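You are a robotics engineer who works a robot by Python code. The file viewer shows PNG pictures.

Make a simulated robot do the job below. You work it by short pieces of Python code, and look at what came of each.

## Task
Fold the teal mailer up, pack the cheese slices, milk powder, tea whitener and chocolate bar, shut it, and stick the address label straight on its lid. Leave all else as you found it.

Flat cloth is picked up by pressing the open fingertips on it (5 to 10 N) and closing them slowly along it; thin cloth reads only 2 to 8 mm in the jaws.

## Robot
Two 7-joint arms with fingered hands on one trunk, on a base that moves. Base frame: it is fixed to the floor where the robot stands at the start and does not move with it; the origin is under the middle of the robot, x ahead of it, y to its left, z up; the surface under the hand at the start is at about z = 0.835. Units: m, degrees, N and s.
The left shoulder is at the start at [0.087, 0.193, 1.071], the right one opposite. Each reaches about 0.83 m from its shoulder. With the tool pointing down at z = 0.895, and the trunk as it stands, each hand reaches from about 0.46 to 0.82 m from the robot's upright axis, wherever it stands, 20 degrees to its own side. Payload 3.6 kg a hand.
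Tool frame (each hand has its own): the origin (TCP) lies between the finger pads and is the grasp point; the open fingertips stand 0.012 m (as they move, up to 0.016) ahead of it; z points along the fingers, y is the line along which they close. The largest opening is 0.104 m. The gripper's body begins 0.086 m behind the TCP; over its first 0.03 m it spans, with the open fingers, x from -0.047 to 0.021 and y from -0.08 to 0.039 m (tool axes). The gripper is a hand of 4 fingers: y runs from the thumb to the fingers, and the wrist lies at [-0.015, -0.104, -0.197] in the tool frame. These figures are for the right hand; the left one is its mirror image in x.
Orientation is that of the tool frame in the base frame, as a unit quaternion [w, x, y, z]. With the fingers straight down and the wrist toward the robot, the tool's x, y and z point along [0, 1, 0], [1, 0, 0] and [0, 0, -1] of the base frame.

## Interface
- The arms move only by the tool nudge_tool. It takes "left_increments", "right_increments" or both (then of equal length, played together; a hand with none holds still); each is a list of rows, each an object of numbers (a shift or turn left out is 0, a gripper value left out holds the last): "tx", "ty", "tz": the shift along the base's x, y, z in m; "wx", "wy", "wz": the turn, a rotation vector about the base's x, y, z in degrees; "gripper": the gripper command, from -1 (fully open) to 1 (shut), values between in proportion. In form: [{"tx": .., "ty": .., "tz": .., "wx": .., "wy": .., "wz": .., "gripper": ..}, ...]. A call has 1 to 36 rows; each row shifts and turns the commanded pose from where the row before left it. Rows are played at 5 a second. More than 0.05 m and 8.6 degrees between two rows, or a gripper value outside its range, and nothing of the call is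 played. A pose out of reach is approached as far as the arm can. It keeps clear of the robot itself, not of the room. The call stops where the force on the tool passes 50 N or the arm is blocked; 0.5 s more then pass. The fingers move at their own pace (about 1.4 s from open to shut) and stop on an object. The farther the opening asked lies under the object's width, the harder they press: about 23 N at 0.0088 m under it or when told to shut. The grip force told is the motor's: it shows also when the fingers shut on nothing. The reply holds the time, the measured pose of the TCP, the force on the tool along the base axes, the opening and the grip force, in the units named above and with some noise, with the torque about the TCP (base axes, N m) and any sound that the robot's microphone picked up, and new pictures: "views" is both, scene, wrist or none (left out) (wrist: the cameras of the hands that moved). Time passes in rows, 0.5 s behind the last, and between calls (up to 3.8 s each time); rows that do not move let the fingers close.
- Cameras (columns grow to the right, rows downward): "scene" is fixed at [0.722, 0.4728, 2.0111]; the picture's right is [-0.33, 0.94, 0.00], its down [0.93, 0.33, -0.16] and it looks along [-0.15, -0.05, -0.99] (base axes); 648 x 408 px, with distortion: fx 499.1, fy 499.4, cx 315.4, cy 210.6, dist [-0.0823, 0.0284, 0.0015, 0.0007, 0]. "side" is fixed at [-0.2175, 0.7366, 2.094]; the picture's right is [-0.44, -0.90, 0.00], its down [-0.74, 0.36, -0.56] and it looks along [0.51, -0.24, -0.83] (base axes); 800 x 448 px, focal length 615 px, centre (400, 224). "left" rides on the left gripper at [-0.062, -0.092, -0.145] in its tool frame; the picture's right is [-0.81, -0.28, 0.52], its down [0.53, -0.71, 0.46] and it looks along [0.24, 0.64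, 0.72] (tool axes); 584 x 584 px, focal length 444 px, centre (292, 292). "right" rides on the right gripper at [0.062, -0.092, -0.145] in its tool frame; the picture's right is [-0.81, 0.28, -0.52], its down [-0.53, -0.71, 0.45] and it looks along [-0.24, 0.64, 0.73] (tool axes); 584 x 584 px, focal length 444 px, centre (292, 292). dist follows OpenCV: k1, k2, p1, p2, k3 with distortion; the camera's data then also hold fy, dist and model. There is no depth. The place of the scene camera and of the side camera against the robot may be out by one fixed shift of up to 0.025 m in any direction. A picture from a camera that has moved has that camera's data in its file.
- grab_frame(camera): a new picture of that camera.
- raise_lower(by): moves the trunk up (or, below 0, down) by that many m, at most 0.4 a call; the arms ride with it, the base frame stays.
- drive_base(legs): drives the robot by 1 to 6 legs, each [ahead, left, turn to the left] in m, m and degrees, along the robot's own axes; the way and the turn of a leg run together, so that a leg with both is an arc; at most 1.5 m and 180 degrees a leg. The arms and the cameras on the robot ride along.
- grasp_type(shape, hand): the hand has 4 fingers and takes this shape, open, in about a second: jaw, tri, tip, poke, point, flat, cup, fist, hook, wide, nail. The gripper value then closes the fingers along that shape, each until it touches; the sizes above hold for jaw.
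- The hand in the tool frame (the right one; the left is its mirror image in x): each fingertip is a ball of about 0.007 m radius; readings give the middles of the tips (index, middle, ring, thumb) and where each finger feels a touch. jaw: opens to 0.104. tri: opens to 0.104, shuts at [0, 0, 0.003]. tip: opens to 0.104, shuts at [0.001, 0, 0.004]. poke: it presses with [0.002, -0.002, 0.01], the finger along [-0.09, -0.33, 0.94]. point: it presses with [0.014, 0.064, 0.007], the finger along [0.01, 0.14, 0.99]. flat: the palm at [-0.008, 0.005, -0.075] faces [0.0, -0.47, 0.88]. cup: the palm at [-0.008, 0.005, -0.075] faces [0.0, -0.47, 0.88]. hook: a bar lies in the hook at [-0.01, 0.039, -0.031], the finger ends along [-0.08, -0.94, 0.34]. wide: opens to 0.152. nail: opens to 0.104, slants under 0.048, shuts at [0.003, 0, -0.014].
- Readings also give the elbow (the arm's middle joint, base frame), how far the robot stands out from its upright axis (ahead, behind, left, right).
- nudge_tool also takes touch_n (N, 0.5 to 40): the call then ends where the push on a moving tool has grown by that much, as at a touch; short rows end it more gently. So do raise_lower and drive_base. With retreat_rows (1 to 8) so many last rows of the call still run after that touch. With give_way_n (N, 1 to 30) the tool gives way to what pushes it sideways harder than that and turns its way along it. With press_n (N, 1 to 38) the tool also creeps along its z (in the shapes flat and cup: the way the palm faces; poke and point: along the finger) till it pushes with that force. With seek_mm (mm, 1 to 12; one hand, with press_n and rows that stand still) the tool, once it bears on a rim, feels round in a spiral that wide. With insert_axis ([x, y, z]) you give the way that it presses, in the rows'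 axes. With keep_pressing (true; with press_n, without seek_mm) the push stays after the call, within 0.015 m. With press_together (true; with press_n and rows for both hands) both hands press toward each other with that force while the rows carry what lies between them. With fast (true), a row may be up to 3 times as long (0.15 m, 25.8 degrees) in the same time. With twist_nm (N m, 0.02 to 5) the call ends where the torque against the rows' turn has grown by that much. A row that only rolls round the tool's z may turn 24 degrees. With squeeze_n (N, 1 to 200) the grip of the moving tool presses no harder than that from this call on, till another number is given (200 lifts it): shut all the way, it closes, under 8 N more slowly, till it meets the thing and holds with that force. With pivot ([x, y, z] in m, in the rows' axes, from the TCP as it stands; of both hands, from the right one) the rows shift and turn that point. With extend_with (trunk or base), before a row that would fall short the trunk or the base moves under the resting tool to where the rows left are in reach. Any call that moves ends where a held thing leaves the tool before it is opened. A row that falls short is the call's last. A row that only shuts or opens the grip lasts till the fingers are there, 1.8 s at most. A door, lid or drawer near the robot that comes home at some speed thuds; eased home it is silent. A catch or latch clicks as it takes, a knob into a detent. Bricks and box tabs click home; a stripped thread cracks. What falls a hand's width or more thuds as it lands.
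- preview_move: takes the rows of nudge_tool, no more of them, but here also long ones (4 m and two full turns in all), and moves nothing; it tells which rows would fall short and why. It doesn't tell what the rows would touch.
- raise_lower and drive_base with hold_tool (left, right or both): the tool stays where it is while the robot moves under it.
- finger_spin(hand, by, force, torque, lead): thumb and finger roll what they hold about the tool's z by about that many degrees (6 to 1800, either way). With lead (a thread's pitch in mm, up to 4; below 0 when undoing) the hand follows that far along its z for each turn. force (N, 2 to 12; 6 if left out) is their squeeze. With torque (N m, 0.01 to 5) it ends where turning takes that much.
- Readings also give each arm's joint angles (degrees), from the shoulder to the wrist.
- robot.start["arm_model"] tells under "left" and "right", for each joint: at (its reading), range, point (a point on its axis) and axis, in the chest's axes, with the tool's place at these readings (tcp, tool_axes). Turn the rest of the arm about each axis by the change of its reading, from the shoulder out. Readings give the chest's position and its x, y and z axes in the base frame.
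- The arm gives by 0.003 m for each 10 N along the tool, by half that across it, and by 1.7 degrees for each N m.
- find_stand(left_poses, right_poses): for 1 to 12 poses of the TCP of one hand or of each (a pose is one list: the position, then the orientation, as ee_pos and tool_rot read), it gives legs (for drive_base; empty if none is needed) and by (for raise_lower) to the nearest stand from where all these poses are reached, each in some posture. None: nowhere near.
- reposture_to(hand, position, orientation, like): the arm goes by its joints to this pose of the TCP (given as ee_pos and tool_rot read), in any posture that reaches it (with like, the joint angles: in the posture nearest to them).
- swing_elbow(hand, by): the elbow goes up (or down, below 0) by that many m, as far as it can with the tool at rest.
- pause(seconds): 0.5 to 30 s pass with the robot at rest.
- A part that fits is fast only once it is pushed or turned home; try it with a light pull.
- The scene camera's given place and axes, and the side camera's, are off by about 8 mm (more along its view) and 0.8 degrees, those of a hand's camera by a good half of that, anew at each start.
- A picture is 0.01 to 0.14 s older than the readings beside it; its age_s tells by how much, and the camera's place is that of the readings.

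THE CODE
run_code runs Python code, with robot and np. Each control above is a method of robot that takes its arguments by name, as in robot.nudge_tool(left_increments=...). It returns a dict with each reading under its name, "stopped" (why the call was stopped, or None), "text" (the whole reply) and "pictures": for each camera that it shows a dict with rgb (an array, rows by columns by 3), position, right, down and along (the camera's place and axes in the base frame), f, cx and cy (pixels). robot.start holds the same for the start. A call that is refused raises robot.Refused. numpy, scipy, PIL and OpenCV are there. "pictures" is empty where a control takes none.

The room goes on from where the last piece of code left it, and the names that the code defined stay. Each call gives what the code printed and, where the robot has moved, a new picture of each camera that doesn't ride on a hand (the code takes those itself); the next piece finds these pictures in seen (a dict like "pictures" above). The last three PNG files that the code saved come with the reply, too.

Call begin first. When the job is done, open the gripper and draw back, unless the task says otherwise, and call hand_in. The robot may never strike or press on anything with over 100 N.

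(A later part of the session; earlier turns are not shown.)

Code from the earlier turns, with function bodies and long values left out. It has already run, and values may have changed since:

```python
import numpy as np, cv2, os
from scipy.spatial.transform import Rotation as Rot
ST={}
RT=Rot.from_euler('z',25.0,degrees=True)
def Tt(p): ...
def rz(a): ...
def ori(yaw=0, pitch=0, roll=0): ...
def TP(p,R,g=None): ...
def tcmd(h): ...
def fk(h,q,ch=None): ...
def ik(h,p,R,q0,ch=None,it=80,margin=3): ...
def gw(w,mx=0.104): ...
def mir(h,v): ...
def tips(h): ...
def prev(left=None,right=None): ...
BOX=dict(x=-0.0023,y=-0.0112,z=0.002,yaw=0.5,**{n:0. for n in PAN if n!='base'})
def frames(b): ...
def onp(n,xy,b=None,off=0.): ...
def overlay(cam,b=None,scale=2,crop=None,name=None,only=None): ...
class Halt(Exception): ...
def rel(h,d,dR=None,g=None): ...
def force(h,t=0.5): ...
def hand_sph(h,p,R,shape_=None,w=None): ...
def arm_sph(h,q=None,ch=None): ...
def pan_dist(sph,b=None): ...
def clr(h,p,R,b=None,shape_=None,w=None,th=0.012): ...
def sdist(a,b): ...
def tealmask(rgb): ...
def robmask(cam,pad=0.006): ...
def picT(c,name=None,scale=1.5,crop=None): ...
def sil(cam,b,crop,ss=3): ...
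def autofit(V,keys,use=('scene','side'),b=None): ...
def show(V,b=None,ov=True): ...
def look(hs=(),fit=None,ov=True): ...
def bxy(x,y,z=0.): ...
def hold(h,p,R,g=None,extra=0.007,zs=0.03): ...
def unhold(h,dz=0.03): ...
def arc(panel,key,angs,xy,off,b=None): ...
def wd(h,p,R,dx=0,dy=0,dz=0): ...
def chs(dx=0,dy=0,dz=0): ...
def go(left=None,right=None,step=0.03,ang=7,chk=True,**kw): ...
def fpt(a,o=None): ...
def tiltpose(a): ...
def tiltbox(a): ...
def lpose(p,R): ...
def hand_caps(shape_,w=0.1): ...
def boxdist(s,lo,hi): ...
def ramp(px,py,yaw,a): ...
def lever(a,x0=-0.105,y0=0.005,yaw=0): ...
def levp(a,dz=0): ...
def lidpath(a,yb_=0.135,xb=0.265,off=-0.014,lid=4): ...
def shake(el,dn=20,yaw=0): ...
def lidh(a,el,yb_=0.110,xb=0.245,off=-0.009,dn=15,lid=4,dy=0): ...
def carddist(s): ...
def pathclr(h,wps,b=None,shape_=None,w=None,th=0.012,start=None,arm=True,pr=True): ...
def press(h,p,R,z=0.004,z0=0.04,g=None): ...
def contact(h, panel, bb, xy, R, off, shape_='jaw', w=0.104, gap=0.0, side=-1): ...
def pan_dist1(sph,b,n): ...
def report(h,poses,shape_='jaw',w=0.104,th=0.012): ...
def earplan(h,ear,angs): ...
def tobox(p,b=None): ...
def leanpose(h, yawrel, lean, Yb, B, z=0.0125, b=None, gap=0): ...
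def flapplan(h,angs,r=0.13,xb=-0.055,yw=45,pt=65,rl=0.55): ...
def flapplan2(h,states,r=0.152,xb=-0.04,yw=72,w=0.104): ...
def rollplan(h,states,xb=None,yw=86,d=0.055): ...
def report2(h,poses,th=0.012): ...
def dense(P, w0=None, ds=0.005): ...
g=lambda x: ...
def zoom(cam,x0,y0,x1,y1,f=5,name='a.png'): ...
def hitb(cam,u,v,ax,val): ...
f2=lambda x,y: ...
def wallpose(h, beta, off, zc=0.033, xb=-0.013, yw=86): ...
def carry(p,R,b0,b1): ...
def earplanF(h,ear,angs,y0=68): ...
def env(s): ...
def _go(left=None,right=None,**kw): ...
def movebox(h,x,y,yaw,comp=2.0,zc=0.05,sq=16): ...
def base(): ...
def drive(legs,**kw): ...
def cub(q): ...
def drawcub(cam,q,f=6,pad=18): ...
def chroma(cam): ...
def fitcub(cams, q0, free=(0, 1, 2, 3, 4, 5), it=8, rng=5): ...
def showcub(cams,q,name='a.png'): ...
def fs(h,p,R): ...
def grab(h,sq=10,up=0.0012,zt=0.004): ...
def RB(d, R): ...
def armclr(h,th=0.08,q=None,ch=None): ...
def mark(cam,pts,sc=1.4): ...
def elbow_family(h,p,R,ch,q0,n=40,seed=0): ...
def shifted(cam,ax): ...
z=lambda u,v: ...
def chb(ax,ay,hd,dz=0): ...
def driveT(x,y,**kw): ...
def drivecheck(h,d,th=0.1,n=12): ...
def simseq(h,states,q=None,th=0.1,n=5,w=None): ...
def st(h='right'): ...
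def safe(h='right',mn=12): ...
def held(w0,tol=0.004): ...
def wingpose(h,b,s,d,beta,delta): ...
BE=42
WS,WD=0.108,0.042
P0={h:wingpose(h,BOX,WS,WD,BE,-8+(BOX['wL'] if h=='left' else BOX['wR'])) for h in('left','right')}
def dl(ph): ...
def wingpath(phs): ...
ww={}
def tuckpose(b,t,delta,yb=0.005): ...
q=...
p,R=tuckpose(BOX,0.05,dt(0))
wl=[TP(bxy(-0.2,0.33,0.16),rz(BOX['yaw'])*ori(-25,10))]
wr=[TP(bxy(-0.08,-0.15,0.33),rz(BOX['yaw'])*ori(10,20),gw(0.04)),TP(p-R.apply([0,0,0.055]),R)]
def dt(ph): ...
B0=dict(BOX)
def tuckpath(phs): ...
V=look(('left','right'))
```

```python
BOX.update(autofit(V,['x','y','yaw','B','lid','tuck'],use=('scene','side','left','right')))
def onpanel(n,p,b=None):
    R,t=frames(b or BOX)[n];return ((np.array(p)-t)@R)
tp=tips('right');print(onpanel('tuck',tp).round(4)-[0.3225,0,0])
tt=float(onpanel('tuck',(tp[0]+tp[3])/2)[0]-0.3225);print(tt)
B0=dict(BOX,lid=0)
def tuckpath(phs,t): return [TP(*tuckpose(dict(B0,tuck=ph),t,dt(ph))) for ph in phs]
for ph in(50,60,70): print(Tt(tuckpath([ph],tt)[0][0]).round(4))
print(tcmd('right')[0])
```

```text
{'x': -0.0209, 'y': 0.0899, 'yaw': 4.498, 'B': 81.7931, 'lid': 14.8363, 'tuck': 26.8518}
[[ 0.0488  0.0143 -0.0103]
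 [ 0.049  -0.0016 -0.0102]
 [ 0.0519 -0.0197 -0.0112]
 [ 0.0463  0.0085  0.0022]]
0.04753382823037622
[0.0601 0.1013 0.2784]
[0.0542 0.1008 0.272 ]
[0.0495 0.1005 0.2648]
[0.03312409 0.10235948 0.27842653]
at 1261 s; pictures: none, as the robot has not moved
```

```python
B1=dict(BOX)
def tb(ph):
    th=np.interp(ph,[27,70,110],[6.6,6.6,1.0]);Bw=np.interp(ph,[27,70,110],[82,84,86])
    return dict(B1,B=Bw,lid=th+90-Bw,tuck=ph)
def dt2(ph): return float(np.interp(ph,[40,60,90,112],[-10,0,15,24]))
def tuckpath(phs,t=0.0475): return [TP(*tuckpose(tb(ph),t,dt2(ph))) for ph in phs]
q=ST['right_joint angles']
for ph in(45,55,70,85,100,112):
    p,R=tuckpose(tb(ph),0.0475,dt2(ph));q,e=ik('right',p,R,q);print(ph,p.round(4),round(e,4),q.round(0),clr('right',p,R,tb(ph),'jaw',0.002,0.04),armclr('right',0.06,q=q))
go(right=tuckpath(np.arange(50,76,4)),step=0.005,ang=6,still=2);st()
BOX.update(tb(70))
V=look(('left','right'));BOX.update(autofit(V,['x','y','yaw','B','lid','tuck'],use=('scene','side','left','right')));show(V)
print(onpanel('tuck',tips('right')).round(4)-[0.3225,0,0])
```

```text
45 [0.0115 0.0975 0.2726] 0.0 [ 89.   6. -44. 119. -25. -86.  40.] {'lid': 40, 'tuck': -2} {}
55 [0.0062 0.0971 0.2655] 0.0001 [ 83.   5. -44. 121. -33. -79.  40.] {'lid': 39, 'tuck': -2} {}
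70 [0.0006 0.0966 0.2536] 0.0 [ 78.   9. -48. 122. -43. -72.  48.] {'lid': 38, 'tuck': -2} {}
85 [0.004  0.0969 0.2434] 0.0 [ 76.  11. -50. 119. -51. -66.  56.] {'lid': 38, 'tuck': -2} {}
100 [0.0099 0.0974 0.2328] 0.0001 [ 74.  13. -52. 115. -62. -61.  66.] {'lid': 37, 'tuck': -3} {'F': 56}
112 [0.0157 0.0978 0.2243] 0.0001 [ 73.  14. -53. 110. -73. -58.  76.] {'F': 32, 'lid': 35, 'tuck': -5} {'F': 35, 'eFR': 56, 'tR': 60, 'iR': 60}
  !! right off by [-0.0067  0.0009  0.0036], 0.6 deg
t=1263.6 stopped=None
  right T=[-0.0054  0.0976  0.2545] F=[-1.7  1.5  7. ] w=0.0004 gf=23.4
  # right_touch: [[0.0054, -0.0002, 0.0041], [-0.0101, 0.0001, 0.0035], [-0.0285, 0.0001, -0.001], [-0.0006, -0.0037, 0.0027]]
   [-0.005  0.098  0.254] [ 136.   22. -108.  122.  -15. -104.  103.] elbow [-0.185 -0.212  0.292] {'h_lid': 47, 'h_tuck': 24}
{'x': -0.0215, 'y': 0.0893, 'yaw': 4.4768, 'B': 83.2839, 'lid': 16.458, 'tuck': 68.7225}
[[ 0.0452  0.0127 -0.0095]
 [ 0.0458 -0.0031 -0.0092]
 [ 0.0494 -0.0207 -0.0099]
 [ 0.048   0.0072  0.0031]]
at 1264 s; pictures: scene, side, fixed.png, hands.png
```

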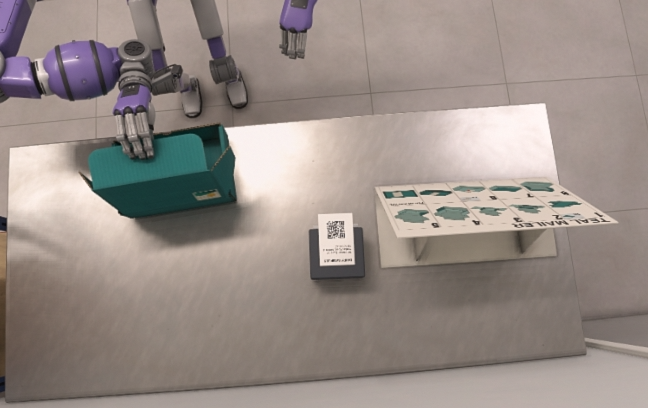

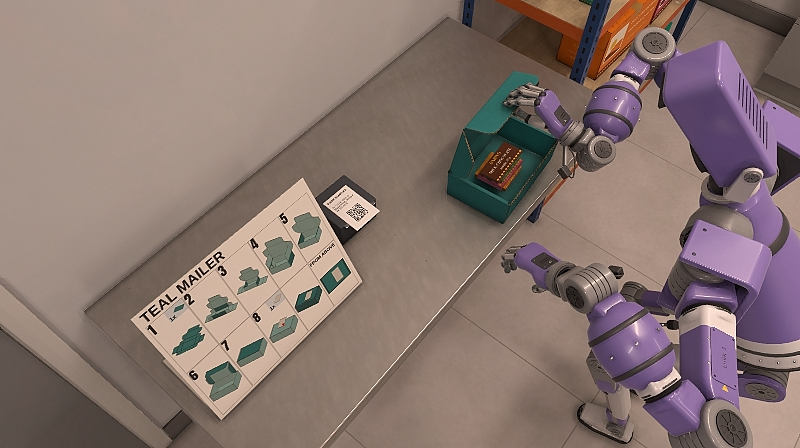

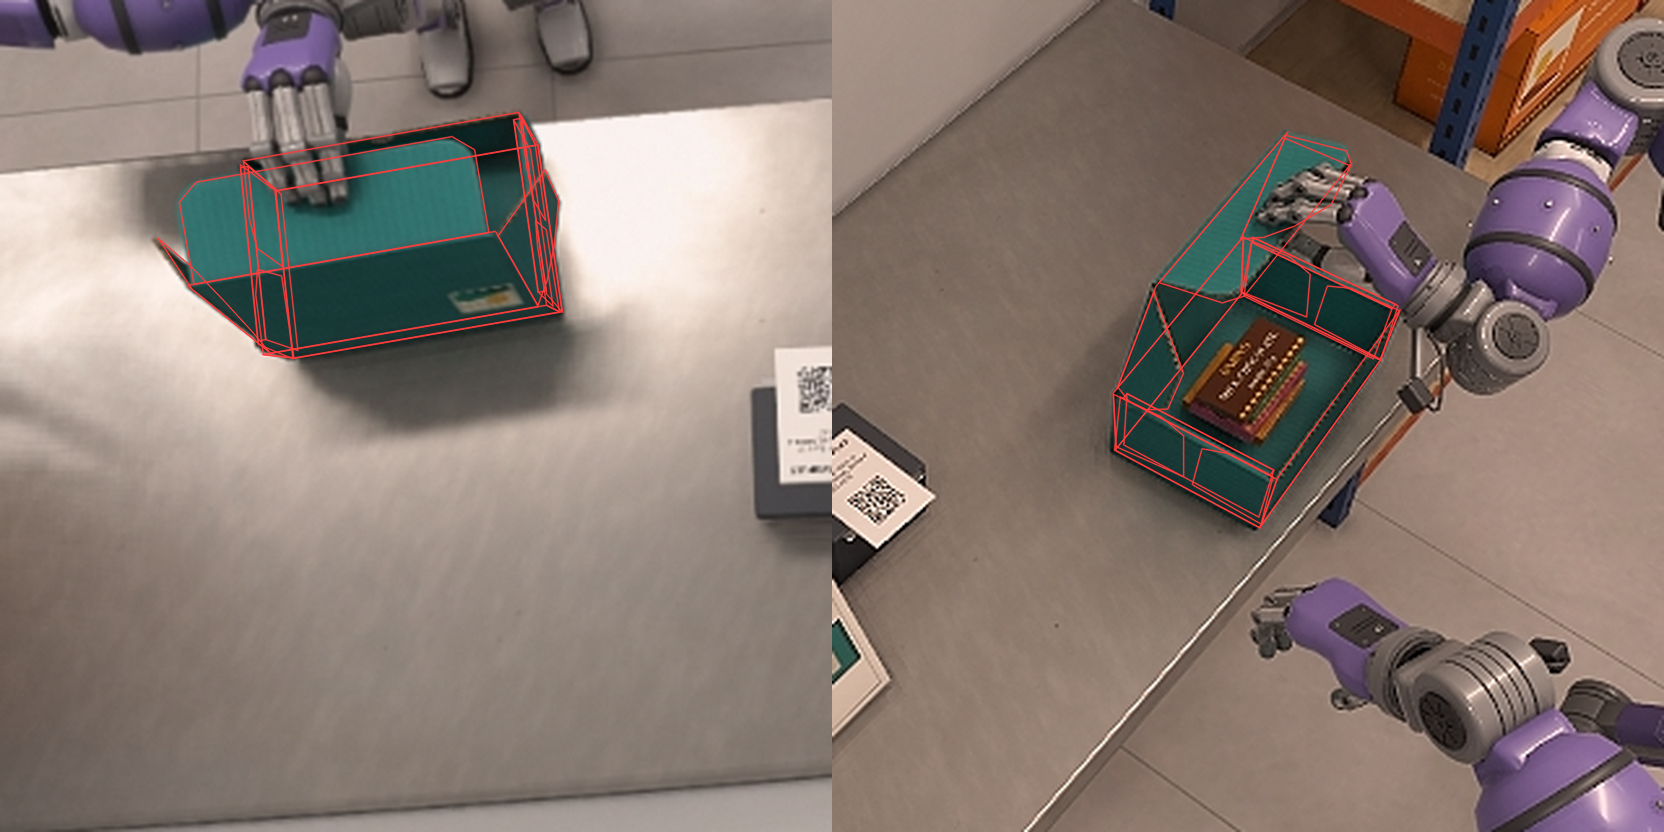

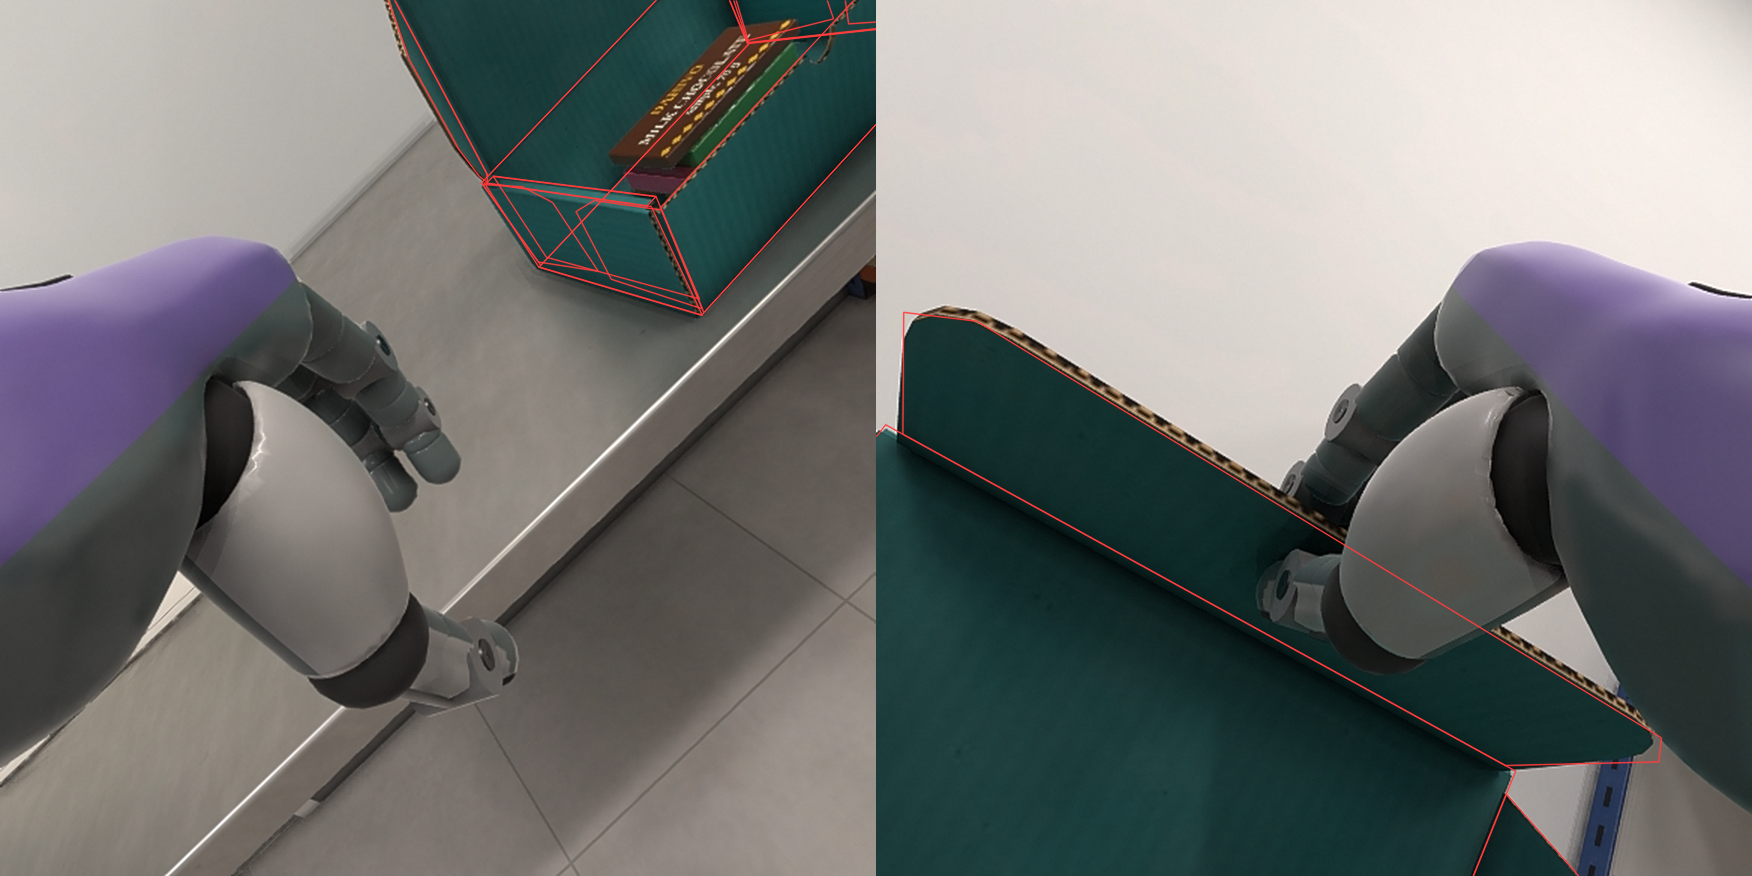

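```python
B1.update(x=BOX['x'],y=BOX['y'],yaw=BOX['yaw'])
wp=tuckpath(np.arange(78,113,4.25));prev(right=wp)
go(right=wp,step=0.005,ang=6,still=2);st()
BOX.update(tb(108))
V=look(('left','right'));BOX.update(autofit(V,['x','y','yaw','B','lid','tuck'],use=('scene','side','left','right')));show(V)
print(onpanel('tuck',tips('right')).round(4)-[0.3225,0,0])
```

```text
every row is in reach
  !! right off by [-0.0031  0.001   0.0053], 0.8 deg
t=1266.3 stopped=None
  right T=[0.012  0.0981 0.2296] F=[-1.4  1.2  8. ] w=0.0000 gf=23.1
  # right_touch: [[0.0067, 0.0001, 0.0056], [-0.009, 0.0003, 0.005], [-0.0269, -0.0013, -0.001], [0.002, -0.0025, 0.0008]]
   [0.012 0.098 0.23 ] [ 124.   21. -112.  111.  -42. -105.  106.] elbow [-0.179 -0.2    0.232] {'F': 38, 'eFR': 55, 'sR': 56, 'tR': 56, 'iR': 56, 'h_F': 36, 'h_lid': 18, 'h_tuck': -10, 'h_eFL': 61, 'h_sL': 62, 'h_tL': 58, 'h_iL': 58}
{'x': -0.0221, 'y': 0.09, 'yaw': 4.2943, 'B': 83.8952, 'lid': 9.8583, 'tuck': 106.9587}
[[ 0.0408  0.0127 -0.0077]
 [ 0.0423 -0.0047 -0.0076]
 [ 0.0466 -0.0215 -0.0088]
 [ 0.0476  0.0076  0.0041]]
at 1266 s; pictures: scene, side, fixed.png, hands.png
```

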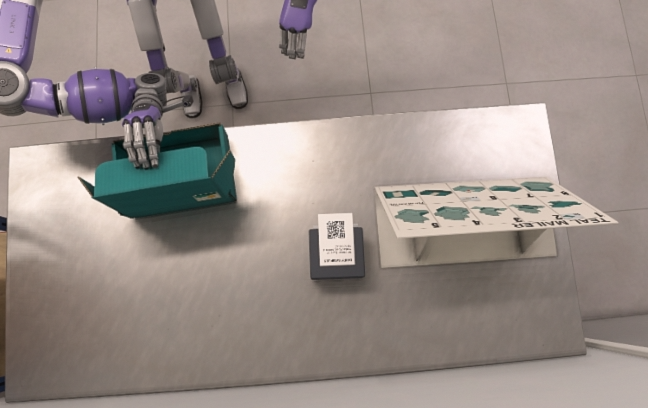

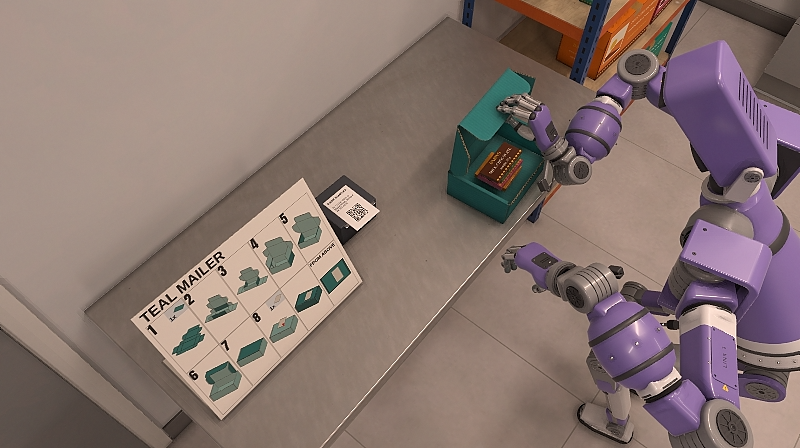

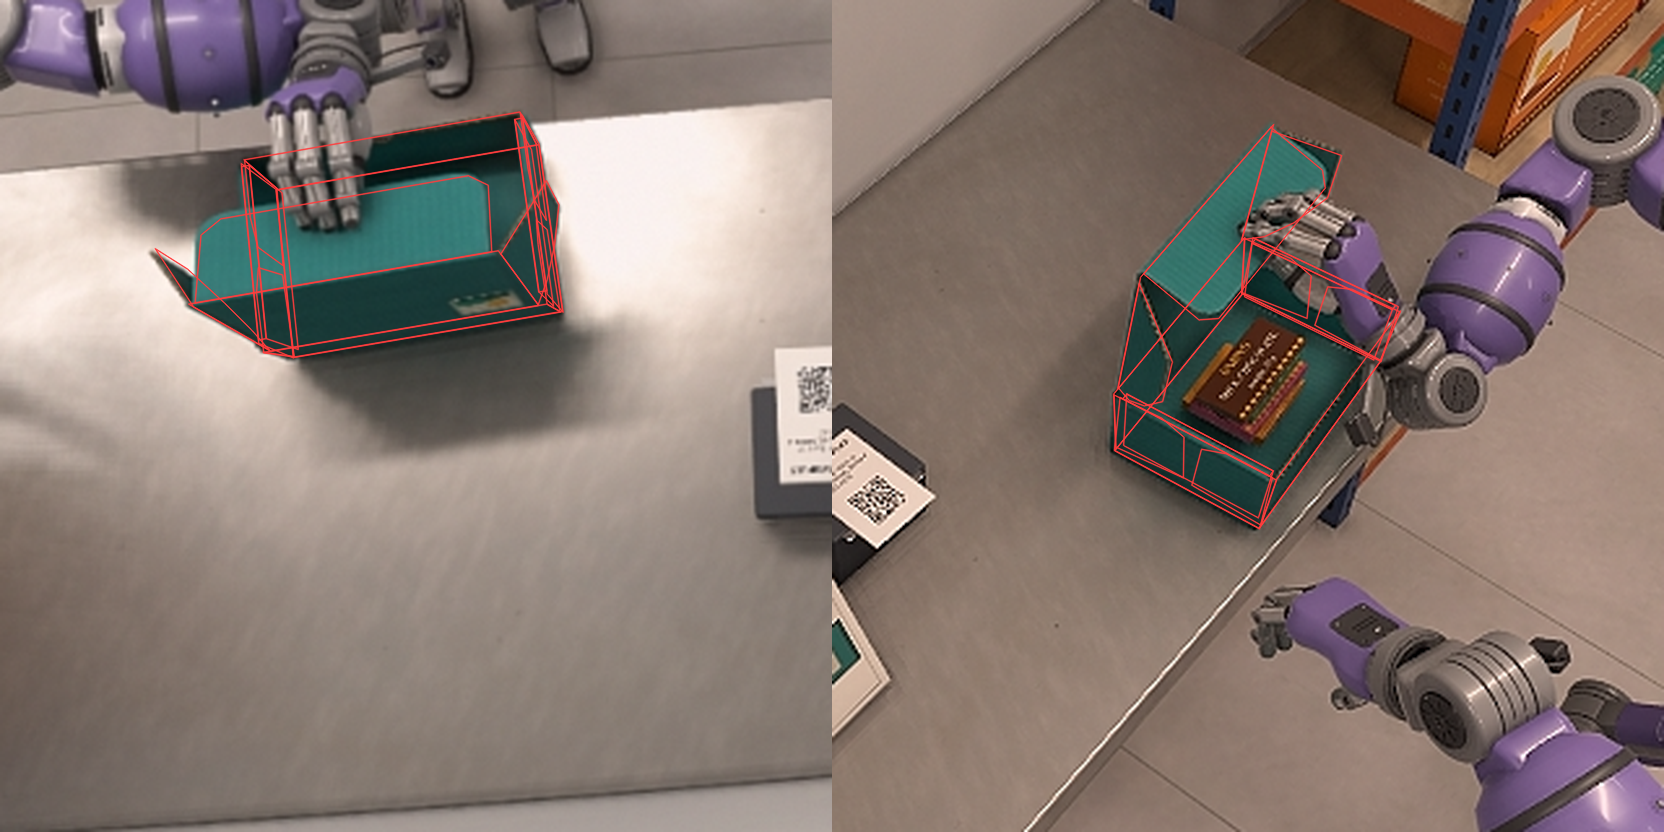

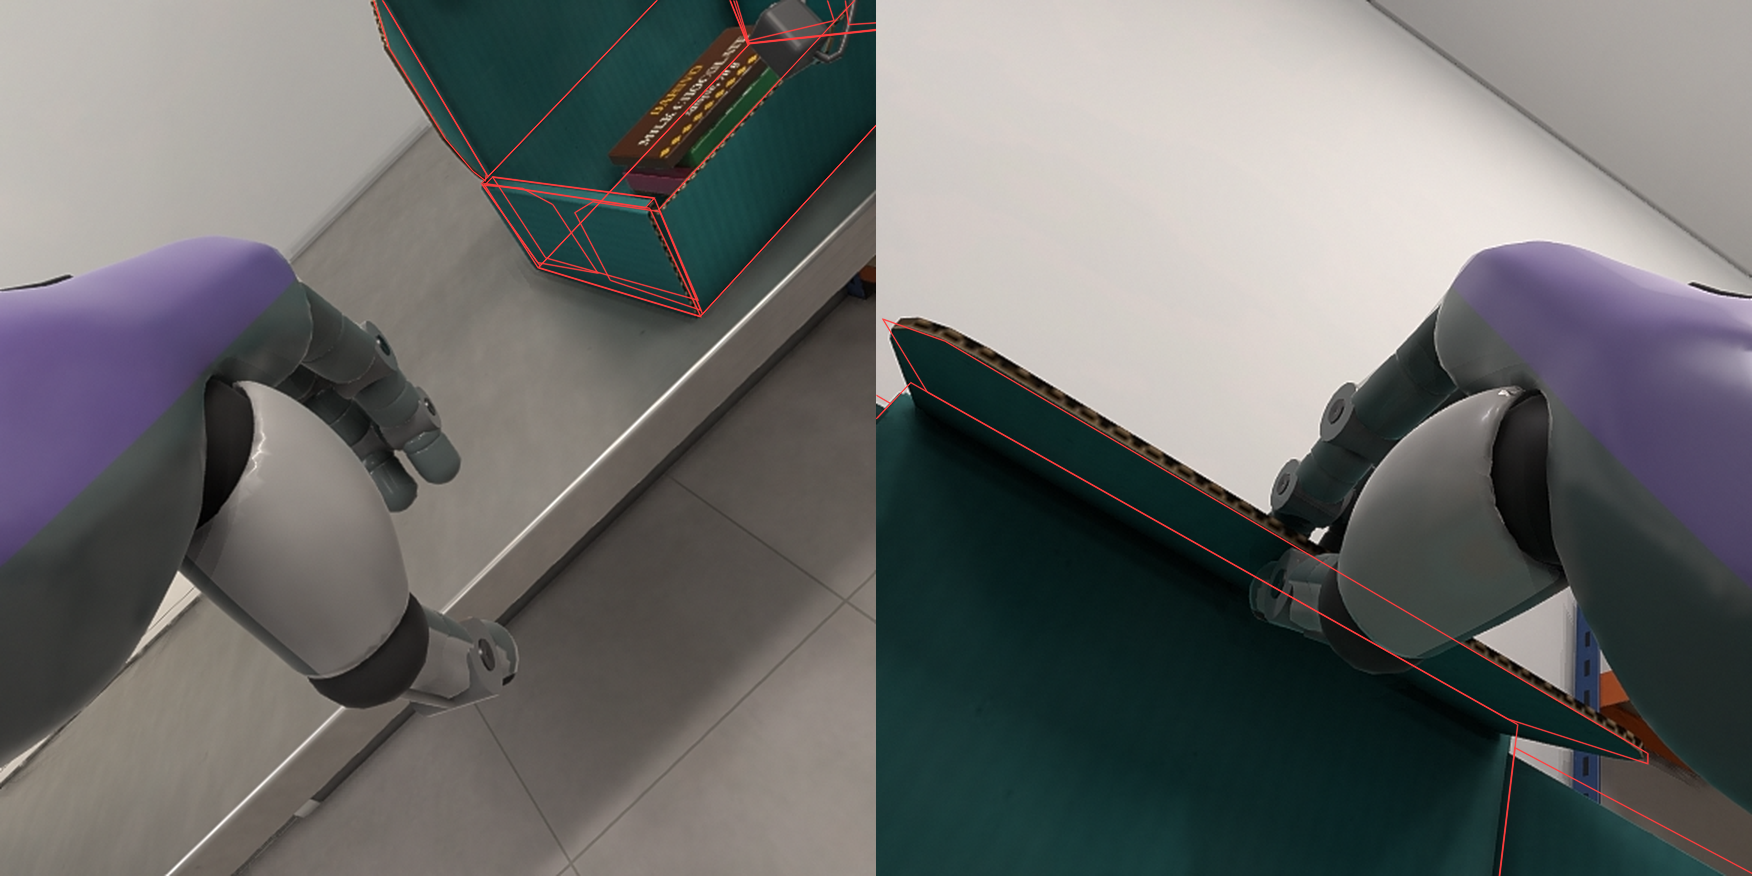

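```python
B2=dict(BOX,B=86,lid=4)
wp=[TP(*tuckpose(dict(B2,tuck=ph),0.045,d_)) for ph,d_ in[(102,22),(94,18),(86,14),(80,10)]]
go(right=wp,step=0.005,ang=6,still=1)
go(right=rel('right',[0,0,0],g=gw(0.04)),still=3,quiet=True)
p,R=tcmd('right')
wp=[TP(p-R.apply([0,0,0.06]),R),TP(bxy(-0.16,-0.12,0.27),rz(BOX['yaw'])*ori(12,45)),TP(bxy(-0.13,-0.24,0.22),rz(BOX['yaw'])*ori(20,20))]
pathclr('right',wp,b=dict(B2,tuck=76),th=0.03,w=0.04)
go(right=wp,left=TP(bxy(-0.13,0.24,0.22),rz(BOX['yaw'])*ori(-20,20)),step=0.02,quiet=True)
BOX.update(B2,tuck=76)
V=look(('left','right'));BOX.update(autofit(V,['x','y','yaw','B','F','lid','tuck','wL','wR'],use=('scene','side','left','right')));show(V)
st('left');st('right')
```

```text
!! right off by [-0.003  -0.0009  0.0009], 0.4 deg
t=1268.6 stopped=None
  right T=[0.014  0.0971 0.2527] F=[-0.3  1.3  2. ] w=0.0005 gf=23.3
  # right_touch: [[0.0042, 0.0, 0.004], [-0.0105, 0.0002, 0.0034], [-0.0272, -0.0007, 0.0], [0.0009, -0.0045, 0.0015]]
right [{'tuck': 16}, {}, {}]
PREVIEW (14 rows): right hand would fall short: row 5, 6, 7, 8, 9, 10, 11, 12, 13 (row 5: joint 4 at its end (1 is at the shoulder); short by 0.022 m and 3.0 degrees; another posture of the arm reaches the last pose; with extend_with the robot looks for a place from which the rows are in reach)
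Traceback (most recent call last):
  File "code188", line 8, in <module>
    go(right=wp,left=TP(bxy(-0.13,0.24,0.22),rz(BOX['yaw'])*ori(-20,20)),step=0.02,quiet=True)
    ~~^^^^^^^^^^^^^^^^^^^^^^^^^^^^^^^^^^^^^^^^^^^^^^^^^^^^^^^^^^^^^^^^^^^^^^^^^^^^^^^^^^^^^^^^
  File "code33", line 10, in go
    print('PREVIEW (%d rows):'%n,'\n'.join(l for l in t.split('\n') if 'fingertips at' not in l));raise Halt()
                                                                                                  ^^^^^^^^^^^^
Halt
at 1271 s; pictures: scene, side
```

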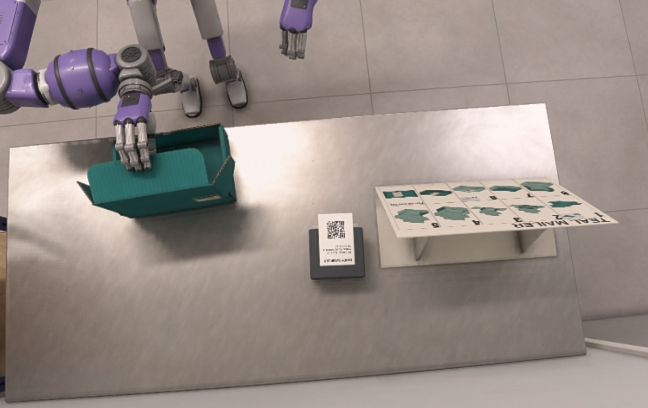

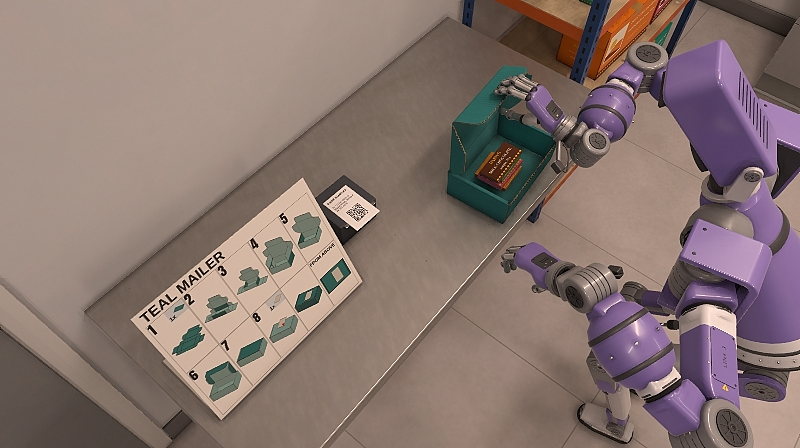

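```python
wp=[TP(p-R.apply([0,0,0.055]),R),TP(bxy(-0.055,-0.05,0.28),rz(BOX['yaw'])*ori(10,38)),TP(bxy(-0.09,-0.24,0.24),rz(BOX['yaw'])*ori(20,18))]
pathclr('right',wp,b=dict(B2,tuck=76),th=0.03,w=0.04)
go(right=wp,left=TP(bxy(-0.11,0.24,0.24),rz(BOX['yaw'])*ori(-20,18)),step=0.02,quiet=True)
BOX.update(B2,tuck=76)
V=look(('left','right'));BOX.update(autofit(V,['x','y','yaw','B','F','lid','tuck','wL','wR'],use=('scene','side','left','right')));show(V)
st('left');st('right')
```

```text
right [{'tuck': 16}, {'tuck': 30}, {}]
  !! right off by [-0.0032 -0.0008  0.0003], 0.3 deg
{'x': -0.0184, 'y': 0.09, 'yaw': 3.5874, 'B': 86.7053, 'F': 87.393, 'lid': 2.0595, 'tuck': 69.997, 'wL': 58.5032, 'wR': 57.494}
   [-0.15  0.32  0.24] [118.  80. -48. 128.  87. -70.  30.] elbow [-0.488  0.542  0.252] {}
   [-0.097 -0.157  0.24 ] [121.  80. -51. 130.  83. -72.  34.] elbow [-0.38  -0.442  0.251] {}
at 1275 s; pictures: scene, side, fixed.png, hands.png
```

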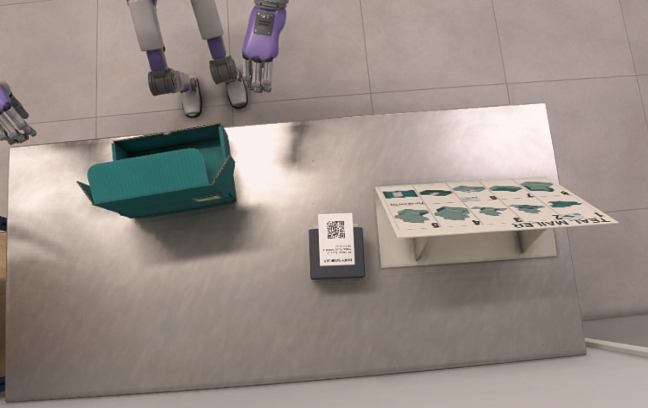

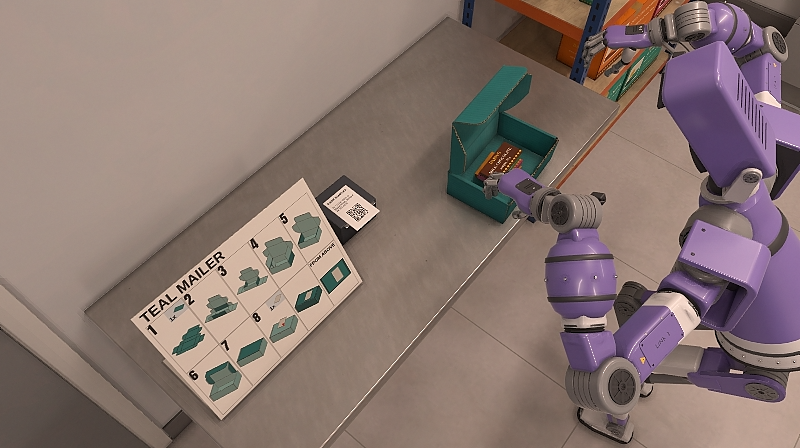

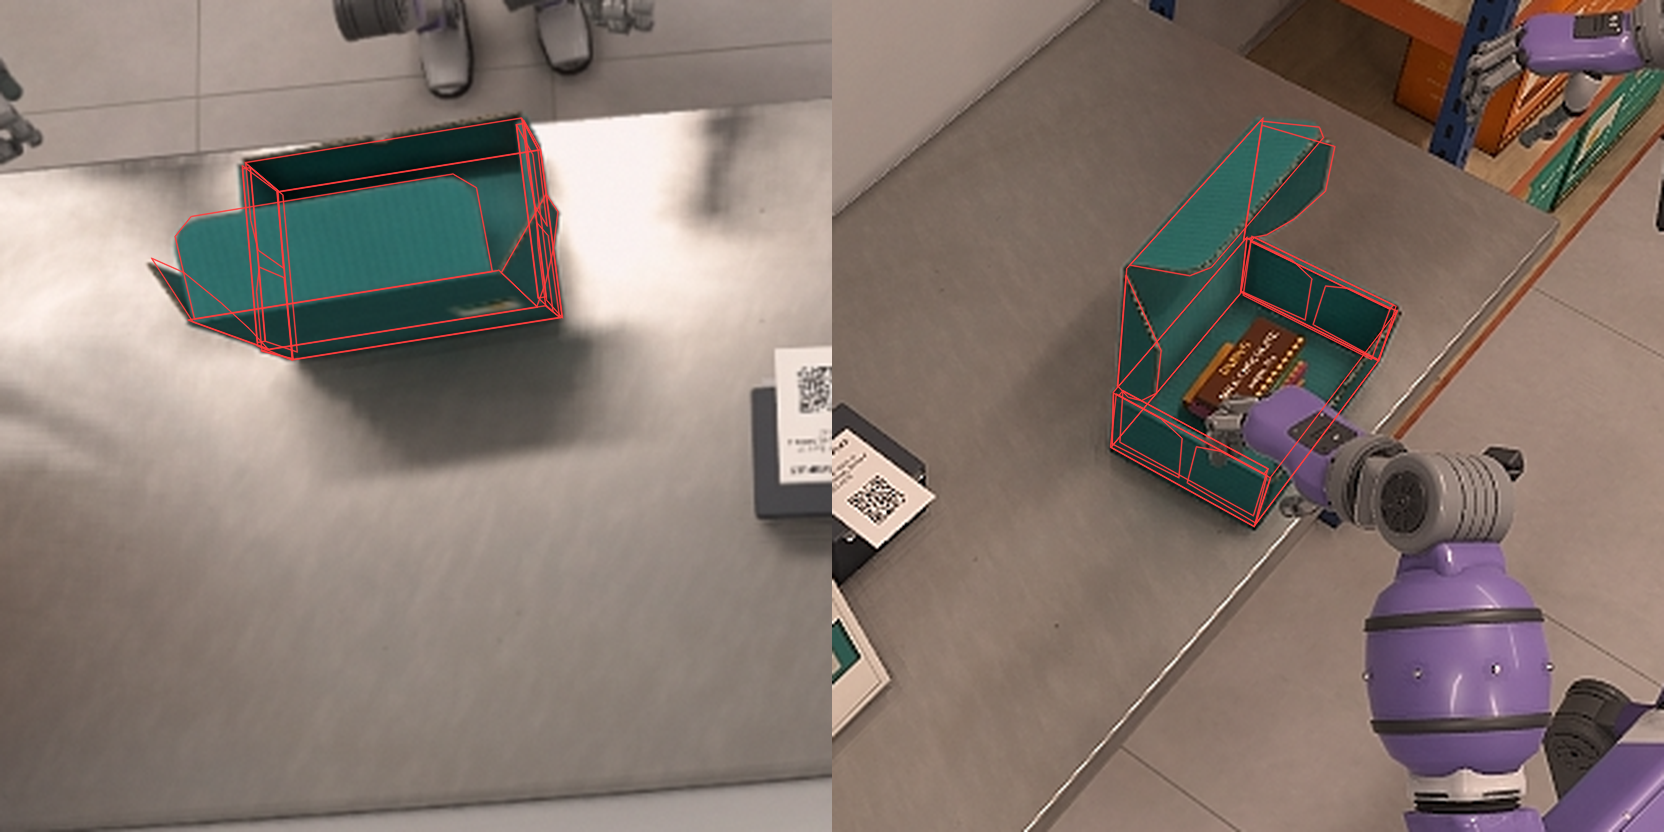

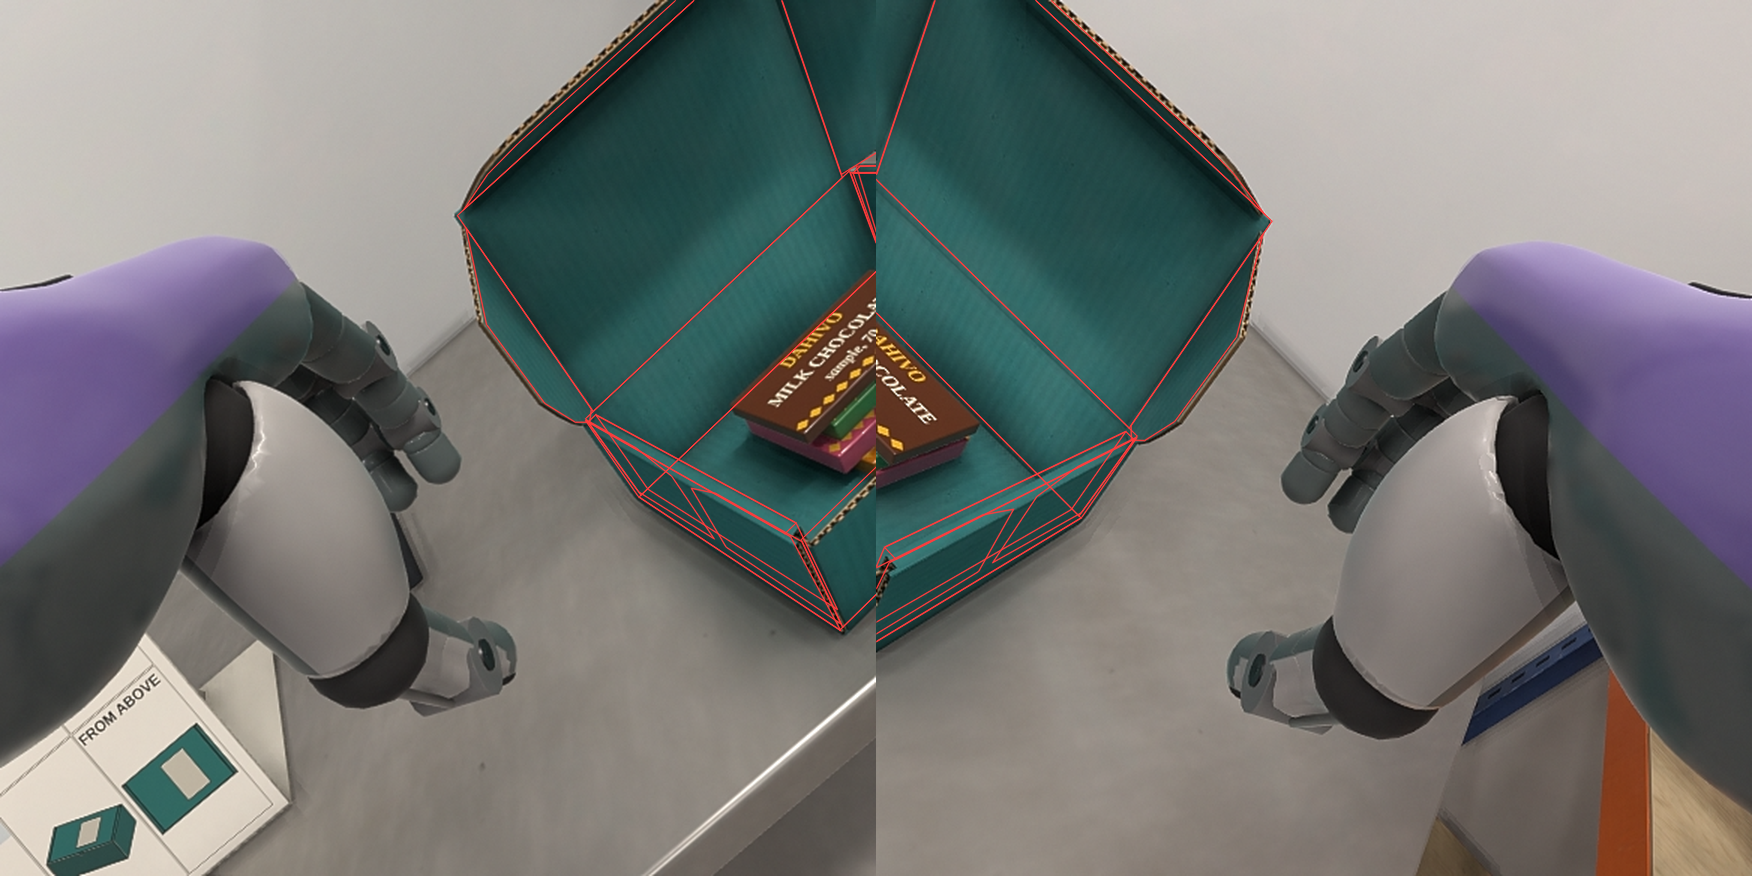

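```python
def lidpt(b,s,yb,m): return onp('lid',(0.1625+s,yb),b,off=-m)
WB=0.056
def cornerpose(h,b,e=0.,g=0.,gam=40,s_t=0.118,s_i=0.124,d=0.046,back=0.):
    sg=1 if h=='left' else -1
    Pt=lidpt(b,s_t,sg*(0.1265+e),-d);dm=d+0.0085+g;D=WB+0.015
    dy=np.sqrt(D*D-dm*dm-(s_i-s_t)**2);Pi=lidpt(b,s_i,sg*(0.1265+e-dy),0.0085+g)
    Rl=frames(b)['lid'][0];sh=Rl[:,0];v=(Pi-Pt)/np.linalg.norm(Pi-Pt)
    a=np.cross(sh,v);a/=np.linalg.norm(a)
    if a@Rl[:,1]*sg>0: a=-a            # points to the box's middle
    dn=np.cross(v,a);dn*=-np.sign(dn@sh)
    z=a*np.cos(np.radians(gam))+dn*np.sin(np.radians(gam))
    T_=mir(h,[0,-WB/2-0.008,0.003]);I_=mir(h,[0.006,WB/2+0.007,0.004])
    R=Rot.align_vectors([v,z],[(I_-T_)/np.linalg.norm(I_-T_),[0,0,1]],weights=[100,1])[0]
    return Pt-R.apply(T_)-back*z,R
def lb(th,B=88.5,w=93,b=None): return dict(b or BOX,B=B,lid=th+90-B,wL=w,wR=w)
ax=bxy(-0.56,0)[:2];ch=chb(ax[0],ax[1],BOX['yaw'])
for gam in(35,50):
  q=ST['right_joint angles']
  for th,e,w_ in[(0,0.035,58),(0,-0.003,93),(20,-0.003,93),(40,-0.003,93),(60,-0.003,93)]:
    bb=lb(th,w=w_);p,R=cornerpose('right',bb,e,0,gam);q,er=ik('right',p,R,q,ch);pts=fk('right',q,ch)[2]
    s=hand_sph('right',p,R,'jaw',WB);pd=pan_dist(s,bb)
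    print(gam,th,round(er,4),q.round(0),'wr',pts[5].round(2),'el',pts[3].round(2),round(np.linalg.norm(pts[5]-pts[1]),3),{k:(round(v[0]*1000),v[1]) for k,v in pd.items() if v[0]<0.02},armclr('right',0.08,q=q,ch=ch))
print(len(s))
```

```text
35 0 0.0 [117.  30. -47.  41. 117. -90.  -2.] wr [ 0.09 -0.25  0.3 ] el [-0.19 -0.25  0.22] 0.582 {'lid': (0, 37), 'wR': (0, 37)} {'post': 42}
35 0 0.0001 [114.  28. -44.  47. 114. -87.   2.] wr [ 0.08 -0.21  0.3 ] el [-0.19 -0.24  0.21] 0.573 {'lid': (0, 37), 'wR': (-1, 81)} {'post': 73}
35 20 0.0 [ 97.  36. -31.  79. 106. -76.   1.] wr [ 0.01 -0.21  0.29] el [-0.23 -0.29  0.14] 0.5 {'lid': (0, 37), 'wR': (-1, 81)} {'post': 79}
35 40 0.0 [ 79.  39. -18.  99.  99. -67. -10.] wr [-0.06 -0.22  0.25] el [-0.27 -0.31  0.08] 0.434 {'lid': (0, 37), 'wR': (-1, 81)} {}
35 60 0.0 [ 62.  35.  -6. 111.  96. -61. -30.] wr [-0.1  -0.22  0.19] el [-0.33 -0.3   0.02] 0.39 {'lid': (0, 37), 'eFR': (14, 81), 'sR': (10, 81), 'tR': (10, 81), 'iR': (10, 81), 'wR': (-1, 81)} {}
50 0 0.0001 [119.  35. -52.  55. 111. -84.  -1.] wr [ 0.06 -0.23  0.34] el [-0.2  -0.28  0.23] 0.559 {'lid': (0, 37), 'tuck': (19, 33), 'wR': (0, 37)} {'post': 56}
50 0 0.0001 [118.  32. -51.  59. 108. -81.   4.] wr [ 0.06 -0.19  0.34] el [-0.2  -0.26  0.23] 0.552 {'lid': (0, 37), 'tuck': (16, 32), 'wR': (-1, 81)} {}
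50 20 0.0 [101.  43. -39.  91.  98. -68.   5.] wr [-0.03 -0.19  0.32] el [-0.24 -0.32  0.17] 0.464 {'lid': (0, 37), 'tuck': (16, 32), 'wR': (-1, 81)} {}
50 40 0.0 [ 82.  50. -29. 112.  89. -52.  -3.] wr [-0.1  -0.2   0.26] el [-0.29 -0.35  0.12] 0.386 {'lid': (0, 37), 'tuck': (16, 32), 'wR': (-1, 81)} {}
50 60 0.0 [ 61.  53. -20. 123.  85. -33. -21.] wr [-0.15 -0.2   0.19] el [-0.36 -0.37  0.08] 0.339 {'lid': (0, 37), 'tuck': (16, 32), 'eFR': (14, 81), 'sR': (10, 81), 'tR': (10, 81), 'iR': (10, 81), 'wR': (-1, 81)} {}
82
at 1275 s; pictures: none, as the robot has not moved
```

```python
GAM=45;HS=('left','right')
b,hd=base();d=rz(-hd).apply([ax[0]-b[0]-0.005,ax[1]-b[1],0]);drive([[d[0],d[1],BOX['yaw']-hd]])
def cp(h,b,e,mo=0.,back=0.,**kw):
    p,R=cornerpose(h,b,e,0,GAM,back=back,**kw);return p-frames(b)['lid'][0][:,2]*mo,R
ww={}
for h in HS:
    p1,R=cp(h,BOX,0.075,0.012,back=0.03);p2,_=cp(h,BOX,0.040,0.008)
    ww[h]=[TP(p1+[0,0,0.02],R,gw(WB)),TP(p2,R)]
    pathclr(h,ww[h],th=0.03,w=WB)
    q,e=ik(h,p1+[0,0,0.02],R,ST[h+'_joint angles']);print(e,q.round(0),armclr(h,0.08,q=q),{k:round(v*1000) for k,v in env(hand_sph(h,p1,R)).items() if v<0.08})
prev(**ww)
```

```text
stopped None base (array([-0.58582032,  0.05150388]), 3.6000000000000014) ['stands out: [0.528, 0.284, 0.567, 0.566]']
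left [{}, {'lid': 8, 'tuck': 28, 'wL': 8}]
0.015537420712466884 [134.  23. -57.  11. 113. -98. -19.] {} {}
right [{'post': 28}, {'lid': 8, 'tuck': 28, 'wR': 8}]
0.015437663693176798 [134.  22. -57.  11. 113. -97. -19.] {'post': 15} {'post': 31}
left hand would fall short: row 4 (row 4: the arm is stretched; short by 0.014 m and 3.0 degrees; another posture of the arm reaches the last pose; with extend_with the robot looks for a place from which the rows are in reach)
right hand would fall short: row 4, 5, 6 (row 4: the arm is stretched; short by 0.017 m and 5.0 degrees; another posture of the arm reaches the last pose; with extend_with the robot looks for a place from which the rows are in reach)
at 1277 s; pictures: scene, side
```

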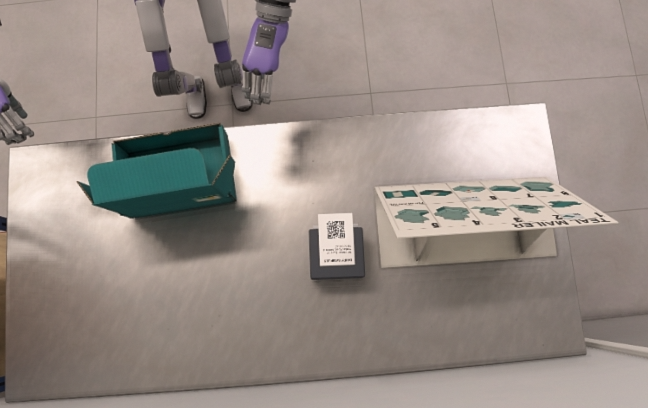

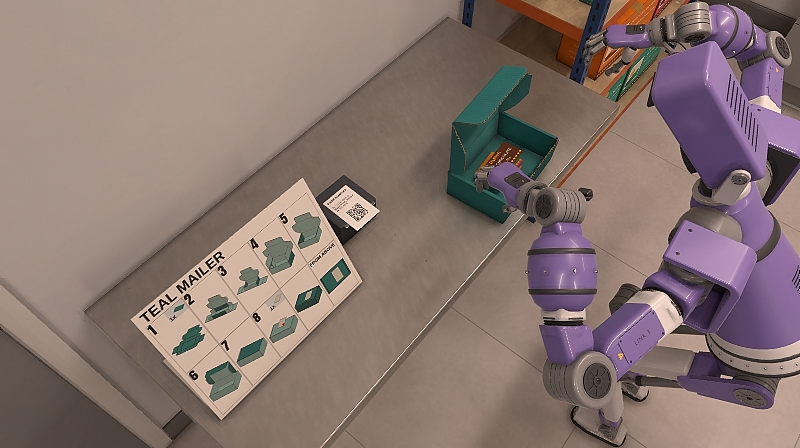

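```python
drive([[0.03,0,0]])
GAM=52;ww={}
for h in HS:
    sg=1 if h=='left' else -1
    p2,R=cp(h,BOX,0.040,0.008);p1,_=cp(h,BOX,0.055,0.004)
    R0=Rot.from_rotvec(frames(BOX)['lid'][0][:,1]*np.radians(-18))*R
    ww[h]=[TP(p1+[-0.01,0,0.065],R0,gw(WB)),TP(p1+[0,0,0.02],R),TP(p2,R)]
    pathclr(h,ww[h],th=0.035,w=WB);q=ST[h+'_joint angles']
    for a in ww[h]:
        q,e=ik(h,Tt(a[0]),RT.inv()*a[1],q);print(round(e,4),q.round(0),armclr(h,0.08,q=q),wd(h,Tt(a[0]),RT.inv()*a[1])[0])
prev(**ww)
```

```text
stopped None base (array([-0.55293844,  0.05316283]), 3.6999999999999993) ['stands out: [0.527, 0.284, 0.567, 0.566]']
left [{'lid': 33, 'tuck': 33}, {'lid': 12, 'tuck': 17, 'wL': 13}, {'lid': 8, 'tuck': 22, 'wL': 8}]
0.0 [117.  45. -44.  74. 107. -79.  -1.] {} 0.513
0.0001 [122.  40. -55.  58. 114. -86.   1.] {} 0.553
0.0001 [118.  39. -54.  60. 112. -84.   1.] {} 0.548
right [{'lid': 32, 'tuck': 33}, {'lid': 12, 'tuck': 17, 'wR': 13}, {'lid': 8, 'tuck': 22, 'wR': 8}]
0.0 [117.  44. -44.  75. 106. -78.   0.] {'post': 48} 0.512
0.0001 [122.  39. -55.  59. 113. -86.   1.] {'post': 38} 0.552
0.0001 [118.  38. -53.  60. 111. -83.   2.] {'post': 50} 0.548
every row is in reach
at 1278 s; pictures: scene, side
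```

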